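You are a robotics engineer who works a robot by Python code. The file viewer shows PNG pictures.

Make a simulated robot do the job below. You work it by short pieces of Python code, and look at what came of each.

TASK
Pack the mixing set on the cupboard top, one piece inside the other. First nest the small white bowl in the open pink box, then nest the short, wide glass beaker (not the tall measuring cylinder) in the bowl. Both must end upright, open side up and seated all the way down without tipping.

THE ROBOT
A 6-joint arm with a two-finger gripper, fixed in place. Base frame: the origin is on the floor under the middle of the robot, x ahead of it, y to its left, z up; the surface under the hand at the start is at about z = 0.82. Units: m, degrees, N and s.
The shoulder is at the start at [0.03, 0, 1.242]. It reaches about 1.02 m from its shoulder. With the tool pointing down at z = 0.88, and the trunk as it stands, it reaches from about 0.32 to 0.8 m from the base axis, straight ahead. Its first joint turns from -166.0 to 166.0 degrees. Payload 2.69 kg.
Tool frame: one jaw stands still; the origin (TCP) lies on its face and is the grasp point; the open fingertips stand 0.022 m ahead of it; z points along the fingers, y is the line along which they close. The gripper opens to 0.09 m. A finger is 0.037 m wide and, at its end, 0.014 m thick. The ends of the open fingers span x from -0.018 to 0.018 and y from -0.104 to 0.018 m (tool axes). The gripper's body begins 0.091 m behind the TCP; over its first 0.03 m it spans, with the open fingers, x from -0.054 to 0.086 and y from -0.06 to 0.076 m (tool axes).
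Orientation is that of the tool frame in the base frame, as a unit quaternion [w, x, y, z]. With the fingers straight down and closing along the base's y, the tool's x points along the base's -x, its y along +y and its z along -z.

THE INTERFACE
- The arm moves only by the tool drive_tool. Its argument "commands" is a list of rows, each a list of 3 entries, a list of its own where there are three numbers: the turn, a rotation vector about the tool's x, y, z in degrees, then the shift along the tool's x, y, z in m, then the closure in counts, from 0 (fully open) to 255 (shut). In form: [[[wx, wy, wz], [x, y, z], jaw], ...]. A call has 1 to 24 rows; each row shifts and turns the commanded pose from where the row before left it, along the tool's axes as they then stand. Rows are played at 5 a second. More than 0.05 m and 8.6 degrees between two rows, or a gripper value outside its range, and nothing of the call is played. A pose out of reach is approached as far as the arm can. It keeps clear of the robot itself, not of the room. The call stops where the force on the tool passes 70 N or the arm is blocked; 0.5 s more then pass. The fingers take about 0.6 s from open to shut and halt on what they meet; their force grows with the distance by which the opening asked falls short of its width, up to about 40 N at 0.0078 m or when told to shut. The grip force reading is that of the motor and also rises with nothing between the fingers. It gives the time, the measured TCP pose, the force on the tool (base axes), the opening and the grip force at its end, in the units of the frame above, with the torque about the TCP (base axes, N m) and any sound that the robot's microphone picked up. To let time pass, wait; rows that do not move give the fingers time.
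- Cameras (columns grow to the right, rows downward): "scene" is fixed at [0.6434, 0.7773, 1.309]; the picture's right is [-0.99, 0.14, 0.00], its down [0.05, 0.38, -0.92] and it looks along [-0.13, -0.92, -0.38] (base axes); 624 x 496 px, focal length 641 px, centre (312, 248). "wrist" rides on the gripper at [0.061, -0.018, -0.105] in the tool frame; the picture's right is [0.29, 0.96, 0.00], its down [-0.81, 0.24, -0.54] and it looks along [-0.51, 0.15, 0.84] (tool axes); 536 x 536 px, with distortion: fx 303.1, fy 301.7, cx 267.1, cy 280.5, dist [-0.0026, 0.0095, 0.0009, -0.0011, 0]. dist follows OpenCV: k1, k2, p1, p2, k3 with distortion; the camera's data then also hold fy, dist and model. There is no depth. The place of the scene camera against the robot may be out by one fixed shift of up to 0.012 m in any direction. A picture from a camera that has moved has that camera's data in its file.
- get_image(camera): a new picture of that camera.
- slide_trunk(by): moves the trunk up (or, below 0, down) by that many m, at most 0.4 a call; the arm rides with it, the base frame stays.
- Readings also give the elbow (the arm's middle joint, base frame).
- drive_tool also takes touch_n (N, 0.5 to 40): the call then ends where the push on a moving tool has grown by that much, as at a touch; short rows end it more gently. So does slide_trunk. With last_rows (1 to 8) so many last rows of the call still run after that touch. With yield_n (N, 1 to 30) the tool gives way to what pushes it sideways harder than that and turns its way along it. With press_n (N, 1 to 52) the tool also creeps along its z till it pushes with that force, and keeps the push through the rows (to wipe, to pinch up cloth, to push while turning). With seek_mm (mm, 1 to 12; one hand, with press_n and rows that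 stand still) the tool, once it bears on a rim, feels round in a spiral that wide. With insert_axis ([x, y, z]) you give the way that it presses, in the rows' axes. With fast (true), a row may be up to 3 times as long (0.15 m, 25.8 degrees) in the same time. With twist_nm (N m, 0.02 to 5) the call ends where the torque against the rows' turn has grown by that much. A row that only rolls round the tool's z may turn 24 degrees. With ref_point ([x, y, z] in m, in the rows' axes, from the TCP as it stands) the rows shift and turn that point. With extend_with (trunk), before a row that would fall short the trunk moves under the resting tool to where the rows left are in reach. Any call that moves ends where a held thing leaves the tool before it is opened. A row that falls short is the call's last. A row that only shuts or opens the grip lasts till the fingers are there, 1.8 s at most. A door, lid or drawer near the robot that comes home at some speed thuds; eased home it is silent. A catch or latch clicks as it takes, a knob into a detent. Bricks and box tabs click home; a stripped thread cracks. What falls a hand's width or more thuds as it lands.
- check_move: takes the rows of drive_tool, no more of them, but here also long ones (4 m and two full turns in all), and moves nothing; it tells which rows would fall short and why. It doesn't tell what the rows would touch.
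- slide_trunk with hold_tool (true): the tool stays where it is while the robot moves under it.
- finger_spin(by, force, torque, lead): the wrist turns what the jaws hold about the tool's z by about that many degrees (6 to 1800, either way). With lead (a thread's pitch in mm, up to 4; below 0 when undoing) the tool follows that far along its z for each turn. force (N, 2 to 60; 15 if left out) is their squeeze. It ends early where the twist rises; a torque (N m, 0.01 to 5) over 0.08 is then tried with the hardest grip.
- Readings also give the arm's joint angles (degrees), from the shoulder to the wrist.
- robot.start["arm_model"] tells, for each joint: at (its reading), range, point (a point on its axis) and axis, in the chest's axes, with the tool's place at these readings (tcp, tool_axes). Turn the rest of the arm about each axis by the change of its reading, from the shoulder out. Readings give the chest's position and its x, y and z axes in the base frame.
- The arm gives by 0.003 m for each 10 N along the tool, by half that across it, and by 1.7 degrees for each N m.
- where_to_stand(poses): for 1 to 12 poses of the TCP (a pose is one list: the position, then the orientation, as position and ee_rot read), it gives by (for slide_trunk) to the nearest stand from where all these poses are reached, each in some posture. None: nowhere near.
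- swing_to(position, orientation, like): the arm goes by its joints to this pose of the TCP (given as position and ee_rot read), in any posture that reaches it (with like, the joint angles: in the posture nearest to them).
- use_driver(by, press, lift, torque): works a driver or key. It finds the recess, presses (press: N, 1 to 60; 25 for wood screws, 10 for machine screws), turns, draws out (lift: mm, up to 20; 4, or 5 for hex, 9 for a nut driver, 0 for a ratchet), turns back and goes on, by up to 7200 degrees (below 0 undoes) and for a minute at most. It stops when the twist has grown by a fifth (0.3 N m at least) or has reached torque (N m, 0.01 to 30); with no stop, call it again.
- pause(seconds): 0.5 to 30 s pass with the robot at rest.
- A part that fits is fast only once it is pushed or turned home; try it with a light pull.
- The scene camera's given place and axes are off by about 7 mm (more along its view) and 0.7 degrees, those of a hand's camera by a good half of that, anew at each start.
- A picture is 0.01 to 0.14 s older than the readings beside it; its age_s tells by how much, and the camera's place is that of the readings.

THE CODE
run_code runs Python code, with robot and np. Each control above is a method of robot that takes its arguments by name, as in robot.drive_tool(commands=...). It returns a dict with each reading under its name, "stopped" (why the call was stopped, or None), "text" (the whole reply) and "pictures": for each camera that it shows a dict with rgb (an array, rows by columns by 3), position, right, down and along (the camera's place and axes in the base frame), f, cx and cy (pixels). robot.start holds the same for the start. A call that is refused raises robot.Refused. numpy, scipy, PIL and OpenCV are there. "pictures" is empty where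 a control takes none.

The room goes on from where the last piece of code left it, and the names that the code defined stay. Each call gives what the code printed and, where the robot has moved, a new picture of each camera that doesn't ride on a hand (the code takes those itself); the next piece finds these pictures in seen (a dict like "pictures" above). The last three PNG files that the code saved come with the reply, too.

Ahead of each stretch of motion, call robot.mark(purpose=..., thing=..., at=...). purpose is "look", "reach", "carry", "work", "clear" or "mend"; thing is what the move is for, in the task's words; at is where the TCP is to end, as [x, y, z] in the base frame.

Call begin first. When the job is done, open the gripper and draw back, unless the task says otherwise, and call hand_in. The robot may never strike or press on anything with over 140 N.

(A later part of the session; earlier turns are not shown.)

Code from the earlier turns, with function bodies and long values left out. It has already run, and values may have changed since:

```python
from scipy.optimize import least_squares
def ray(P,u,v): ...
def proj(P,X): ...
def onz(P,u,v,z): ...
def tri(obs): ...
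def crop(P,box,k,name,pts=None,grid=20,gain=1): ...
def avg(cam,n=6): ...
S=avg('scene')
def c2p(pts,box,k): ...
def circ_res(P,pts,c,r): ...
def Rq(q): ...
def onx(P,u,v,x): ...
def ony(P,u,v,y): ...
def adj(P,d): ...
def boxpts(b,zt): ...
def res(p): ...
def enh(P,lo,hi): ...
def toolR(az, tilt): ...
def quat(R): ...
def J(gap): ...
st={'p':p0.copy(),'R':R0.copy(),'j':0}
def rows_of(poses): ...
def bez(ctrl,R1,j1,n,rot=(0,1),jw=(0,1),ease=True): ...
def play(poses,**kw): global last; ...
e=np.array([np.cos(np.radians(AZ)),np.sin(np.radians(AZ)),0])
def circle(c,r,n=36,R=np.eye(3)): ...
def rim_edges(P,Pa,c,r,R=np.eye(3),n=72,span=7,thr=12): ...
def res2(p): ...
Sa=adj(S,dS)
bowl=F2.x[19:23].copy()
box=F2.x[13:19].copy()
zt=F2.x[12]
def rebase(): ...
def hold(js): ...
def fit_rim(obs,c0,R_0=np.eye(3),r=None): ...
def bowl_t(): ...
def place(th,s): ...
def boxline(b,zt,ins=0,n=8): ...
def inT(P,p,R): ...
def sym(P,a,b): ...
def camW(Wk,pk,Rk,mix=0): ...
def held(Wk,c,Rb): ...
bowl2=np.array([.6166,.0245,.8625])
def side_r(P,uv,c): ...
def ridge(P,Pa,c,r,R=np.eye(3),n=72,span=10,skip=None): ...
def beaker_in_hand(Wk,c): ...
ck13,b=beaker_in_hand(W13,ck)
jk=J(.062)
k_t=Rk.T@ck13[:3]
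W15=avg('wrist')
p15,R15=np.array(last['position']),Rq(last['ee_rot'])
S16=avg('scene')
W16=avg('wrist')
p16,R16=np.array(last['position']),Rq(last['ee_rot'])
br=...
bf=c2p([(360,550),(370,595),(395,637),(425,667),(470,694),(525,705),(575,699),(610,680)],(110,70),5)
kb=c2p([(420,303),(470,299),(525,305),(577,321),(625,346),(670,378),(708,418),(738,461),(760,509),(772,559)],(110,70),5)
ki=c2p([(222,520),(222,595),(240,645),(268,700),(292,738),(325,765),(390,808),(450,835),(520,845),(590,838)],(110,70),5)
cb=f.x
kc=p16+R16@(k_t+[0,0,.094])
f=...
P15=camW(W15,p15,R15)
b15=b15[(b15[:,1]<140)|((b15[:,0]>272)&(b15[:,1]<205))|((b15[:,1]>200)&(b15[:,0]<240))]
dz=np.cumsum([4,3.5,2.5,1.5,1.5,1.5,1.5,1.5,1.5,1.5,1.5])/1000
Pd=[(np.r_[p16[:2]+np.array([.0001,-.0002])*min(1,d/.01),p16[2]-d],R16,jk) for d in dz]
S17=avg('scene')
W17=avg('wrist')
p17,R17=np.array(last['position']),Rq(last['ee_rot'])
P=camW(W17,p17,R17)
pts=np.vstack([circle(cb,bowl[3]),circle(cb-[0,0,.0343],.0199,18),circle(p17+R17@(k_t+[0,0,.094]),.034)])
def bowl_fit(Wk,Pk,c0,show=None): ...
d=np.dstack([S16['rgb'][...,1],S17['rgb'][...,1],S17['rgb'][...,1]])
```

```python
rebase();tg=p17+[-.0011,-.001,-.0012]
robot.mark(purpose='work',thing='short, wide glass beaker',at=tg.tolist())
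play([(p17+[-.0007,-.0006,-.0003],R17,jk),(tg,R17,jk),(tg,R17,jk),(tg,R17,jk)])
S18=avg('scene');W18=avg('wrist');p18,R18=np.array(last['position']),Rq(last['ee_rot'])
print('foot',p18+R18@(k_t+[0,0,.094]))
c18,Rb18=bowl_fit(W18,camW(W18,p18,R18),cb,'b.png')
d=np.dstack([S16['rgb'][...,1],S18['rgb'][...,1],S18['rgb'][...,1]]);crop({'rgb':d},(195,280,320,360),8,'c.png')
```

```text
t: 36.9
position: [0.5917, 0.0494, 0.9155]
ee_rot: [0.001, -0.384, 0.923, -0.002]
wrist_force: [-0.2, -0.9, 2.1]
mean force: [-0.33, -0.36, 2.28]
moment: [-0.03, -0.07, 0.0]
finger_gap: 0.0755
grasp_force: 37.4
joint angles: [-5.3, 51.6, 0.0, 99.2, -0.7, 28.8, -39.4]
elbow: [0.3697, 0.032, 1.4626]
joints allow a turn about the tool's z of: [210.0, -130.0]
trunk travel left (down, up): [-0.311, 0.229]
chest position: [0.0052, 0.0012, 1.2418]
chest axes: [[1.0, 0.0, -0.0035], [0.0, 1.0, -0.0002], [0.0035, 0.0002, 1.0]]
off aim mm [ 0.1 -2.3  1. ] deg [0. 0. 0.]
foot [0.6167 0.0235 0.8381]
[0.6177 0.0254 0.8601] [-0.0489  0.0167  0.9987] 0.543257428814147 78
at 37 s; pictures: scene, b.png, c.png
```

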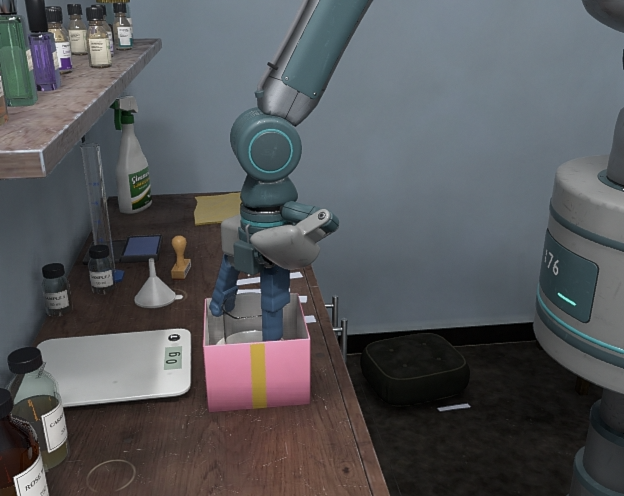

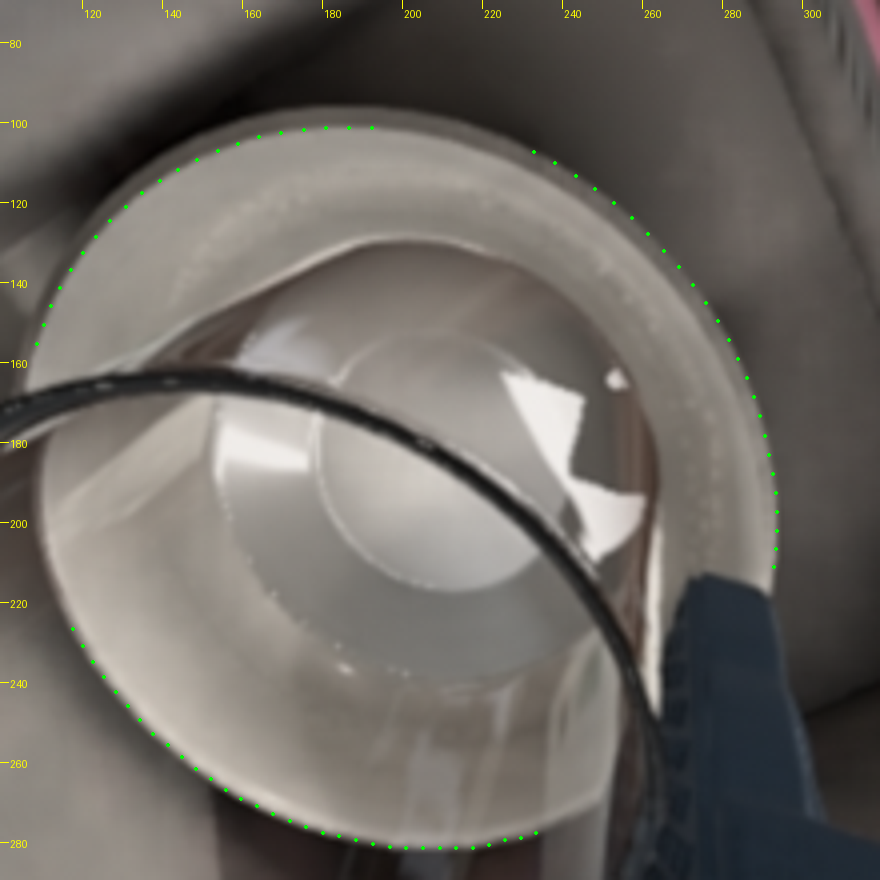

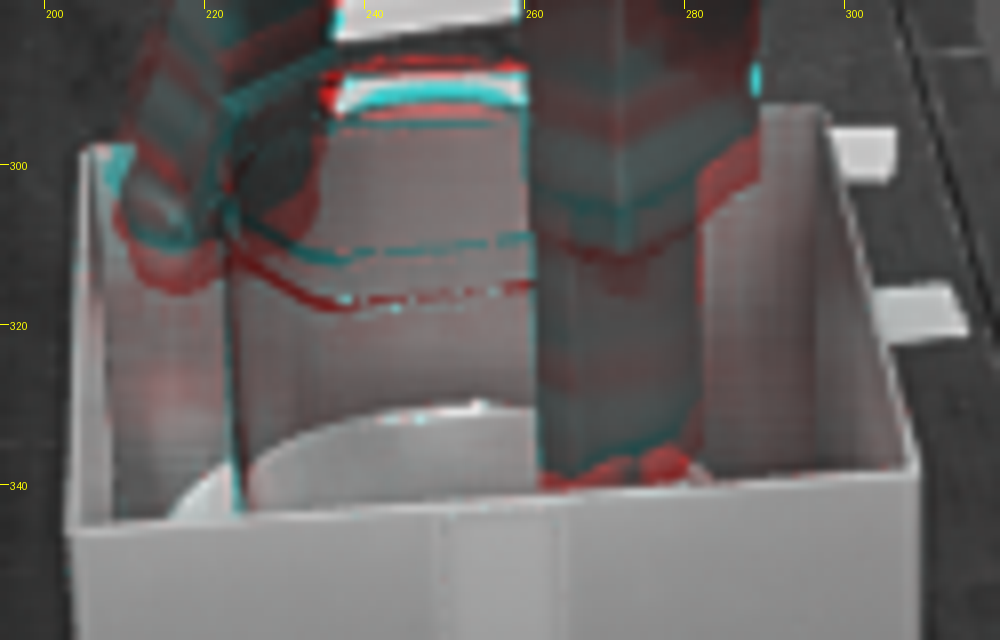

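```python
q=st['p'].copy();Q=st['R'];end=q+e*.003+[-.02,0,.135]
robot.mark(purpose='clear',thing='short, wide glass beaker',at=end.tolist())
Pr=[(q,Q,J(.0795)),(q+e*.0015+[0,0,.001],Q,J(.0795)),(q+e*.0025+[0,0,.006],Q,J(.0795)),(q+e*.003+[0,0,.016],Q,J(.083)),(q+e*.004+[0,0,.032],Q,0),(q+e*.005+[0,0,.054],Q,0),(q+e*.005+[-.003,0,.08],Q,0),(q+e*.004+[-.010,0,.106],Q,0),(q+e*.003+[-.016,0,.125],Q,0),(end,Q,0)]
play(Pr)
S19=avg('scene');W19=avg('wrist');p19,R19=np.array(last['position']),Rq(last['ee_rot'])
cc=np.array([.6168,.025,0])
pts=np.vstack([circle(cc+[0,0,.8625],bowl[3]),circle(cc+[0,0,.838],.034),circle(cc+[0,0,.932],.0343),boxline(box,zt)])
crop(W19,(90,20,390,340),3,'w.png',pts=proj(camW(W19,p19,R19,.5),pts),grid=50)
crop(S19,(170,240,350,420),5,'s.png',gain=1.1)
```

```text
t: 39.4
position: [0.5702, 0.0516, 1.049]
ee_rot: [0.0, -0.385, 0.923, -0.003]
wrist_force: [-0.3, -0.6, -0.2]
moment: [0.02, 0.0, 0.0]
finger_gap: 0.0894
grasp_force: 0.0
joint angles: [-5.7, 35.3, 0.0, 104.6, -0.6, 39.8, -39.2]
elbow: [0.2924, 0.0243, 1.5507]
joints allow a turn about the tool's z of: [210.0, -130.0]
trunk travel left (down, up): [-0.311, 0.229]
chest position: [0.0047, 0.0012, 1.2417]
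chest axes: [[1.0, 0.0, -0.0031], [0.0, 1.0, -0.0003], [0.0031, 0.0003, 1.0]]
off aim mm [ 0.7 -2.2 -0.5] deg [-0.15  0.06  0.11]
at 39 s; pictures: scene, w.png, s.png
```

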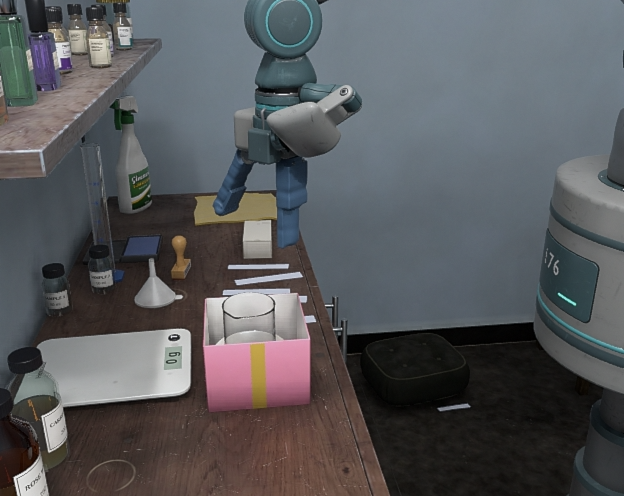

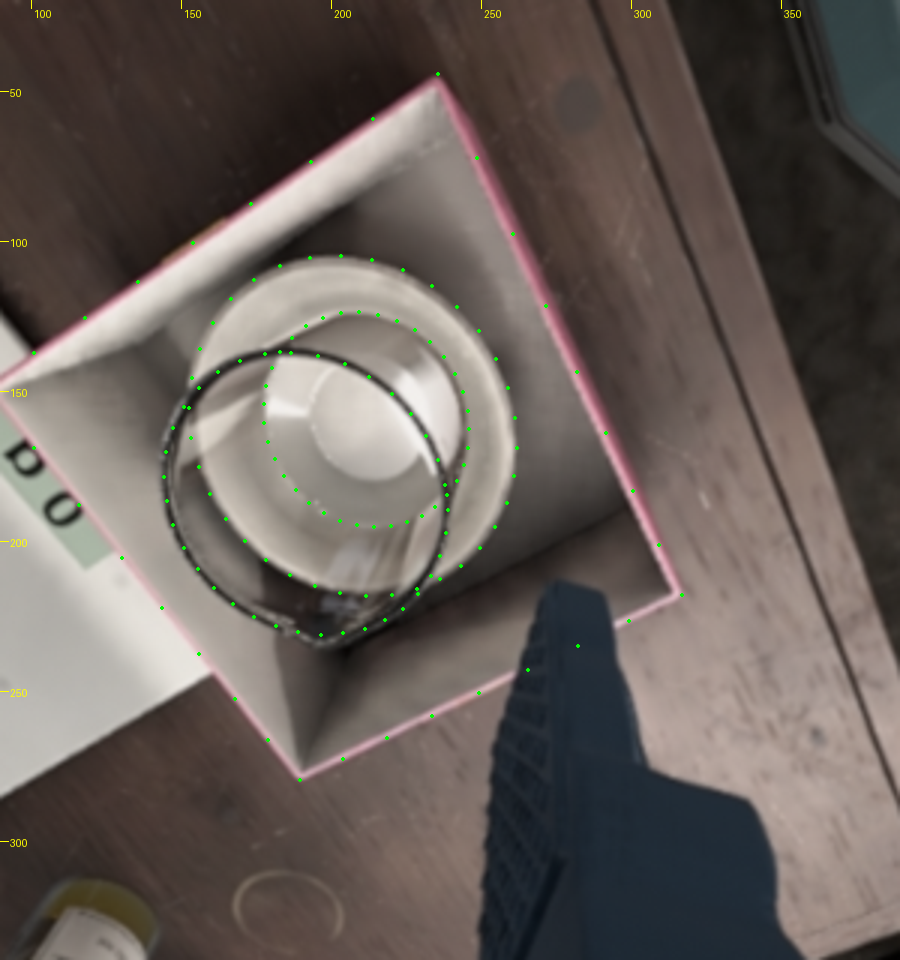

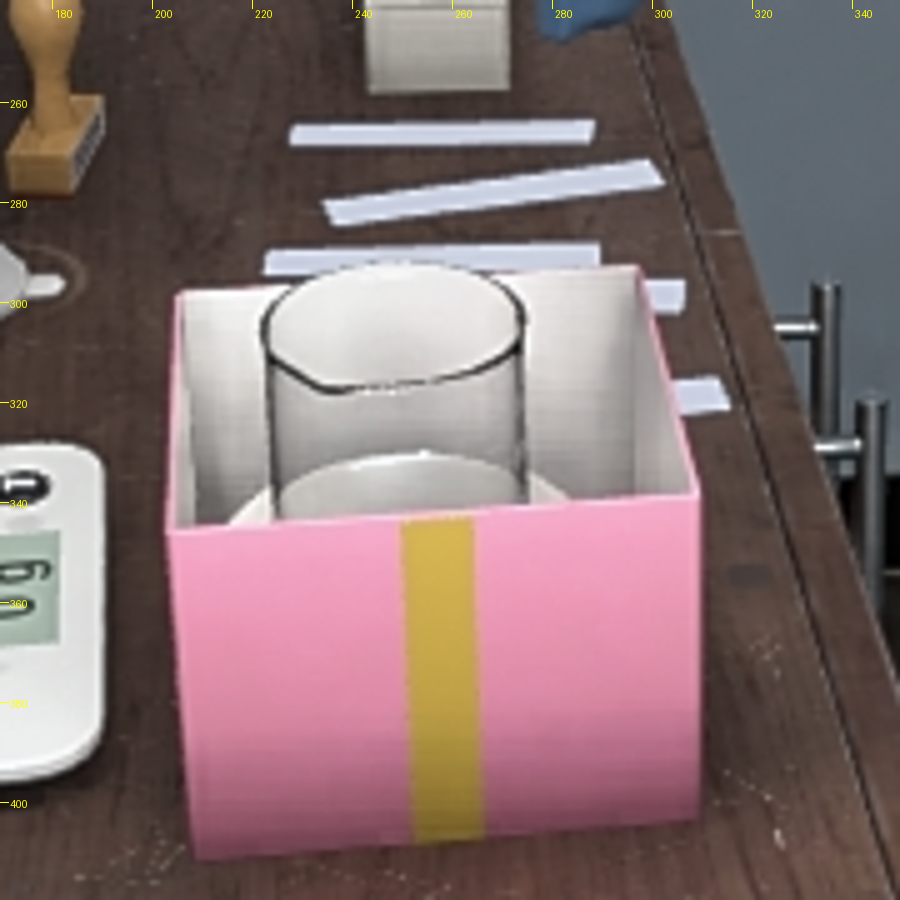

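```python
S20=avg('scene')
d=np.dstack([S['rgb'][...,1],S20['rgb'][...,1],S20['rgb'][...,1]]);crop({'rgb':d},(0,0,624,496),2,'d.png',grid=0)
P=camW(W19,p19,R19,.5);b=ridge(W19,P,cc+[0,0,.932],.0343,span=3,skip=lambda a:25<a<100)
print('beaker rim centre',least_squares(lambda p:circ_res(P,b,np.r_[p,.932],.0343)/.0004,cc[:2],loss='cauchy').x)
b=rim_edges(W19,P,cc+[0,0,.8625],bowl[3],span=3,thr=8)
print('bowl rim centre',least_squares(lambda p:circ_res(P,b,np.r_[p,.8625],.0503)/.0004,cc[:2],loss='cauchy').x)
```

```text
beaker rim centre [0.6163 0.025 ]
bowl rim centre [0.6175 0.0248]
at 39 s; pictures: d.png
```

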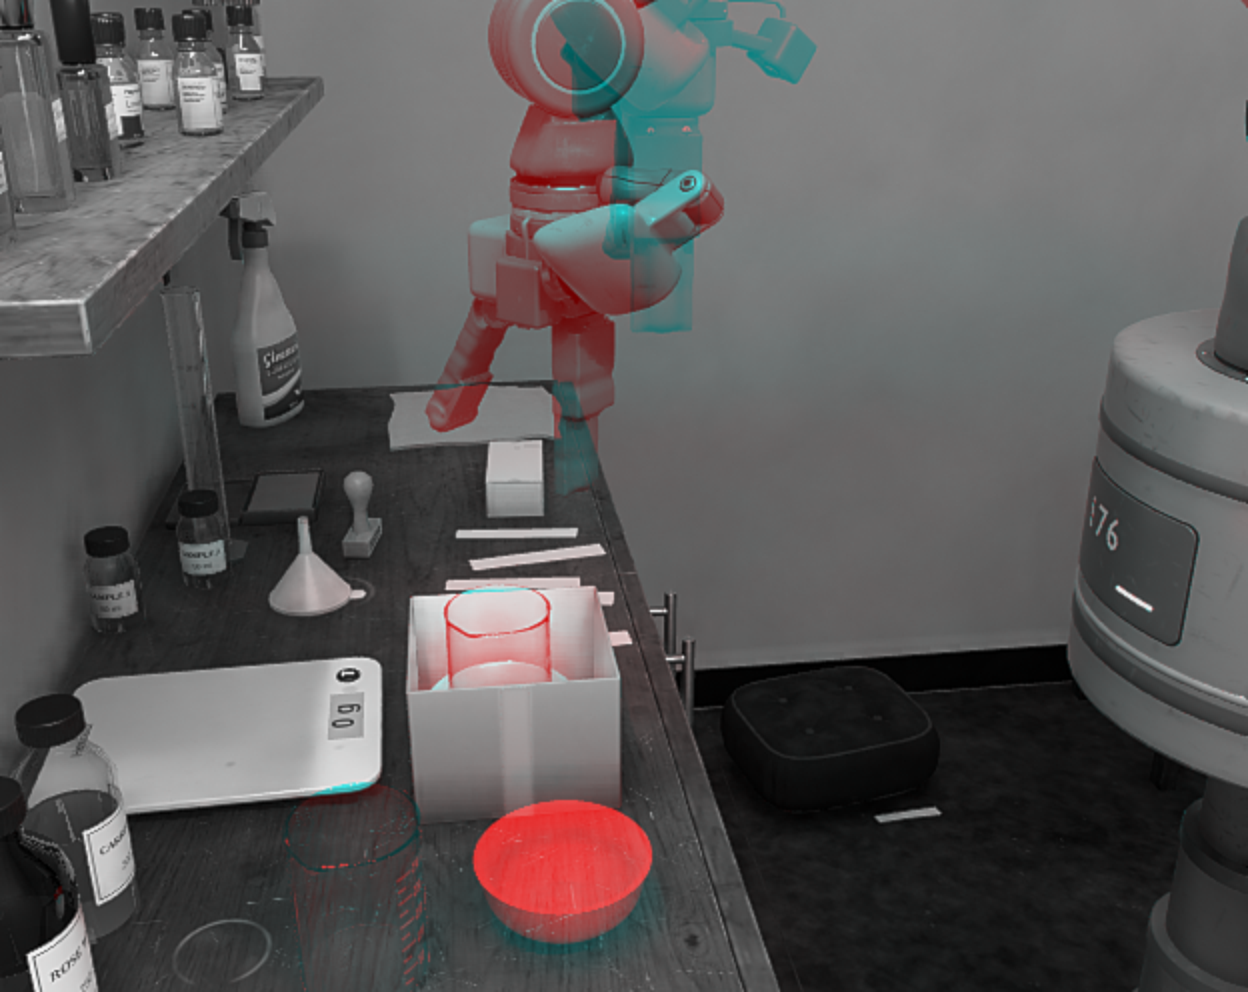

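Request:
hand_in()

```text
Handed in.
```

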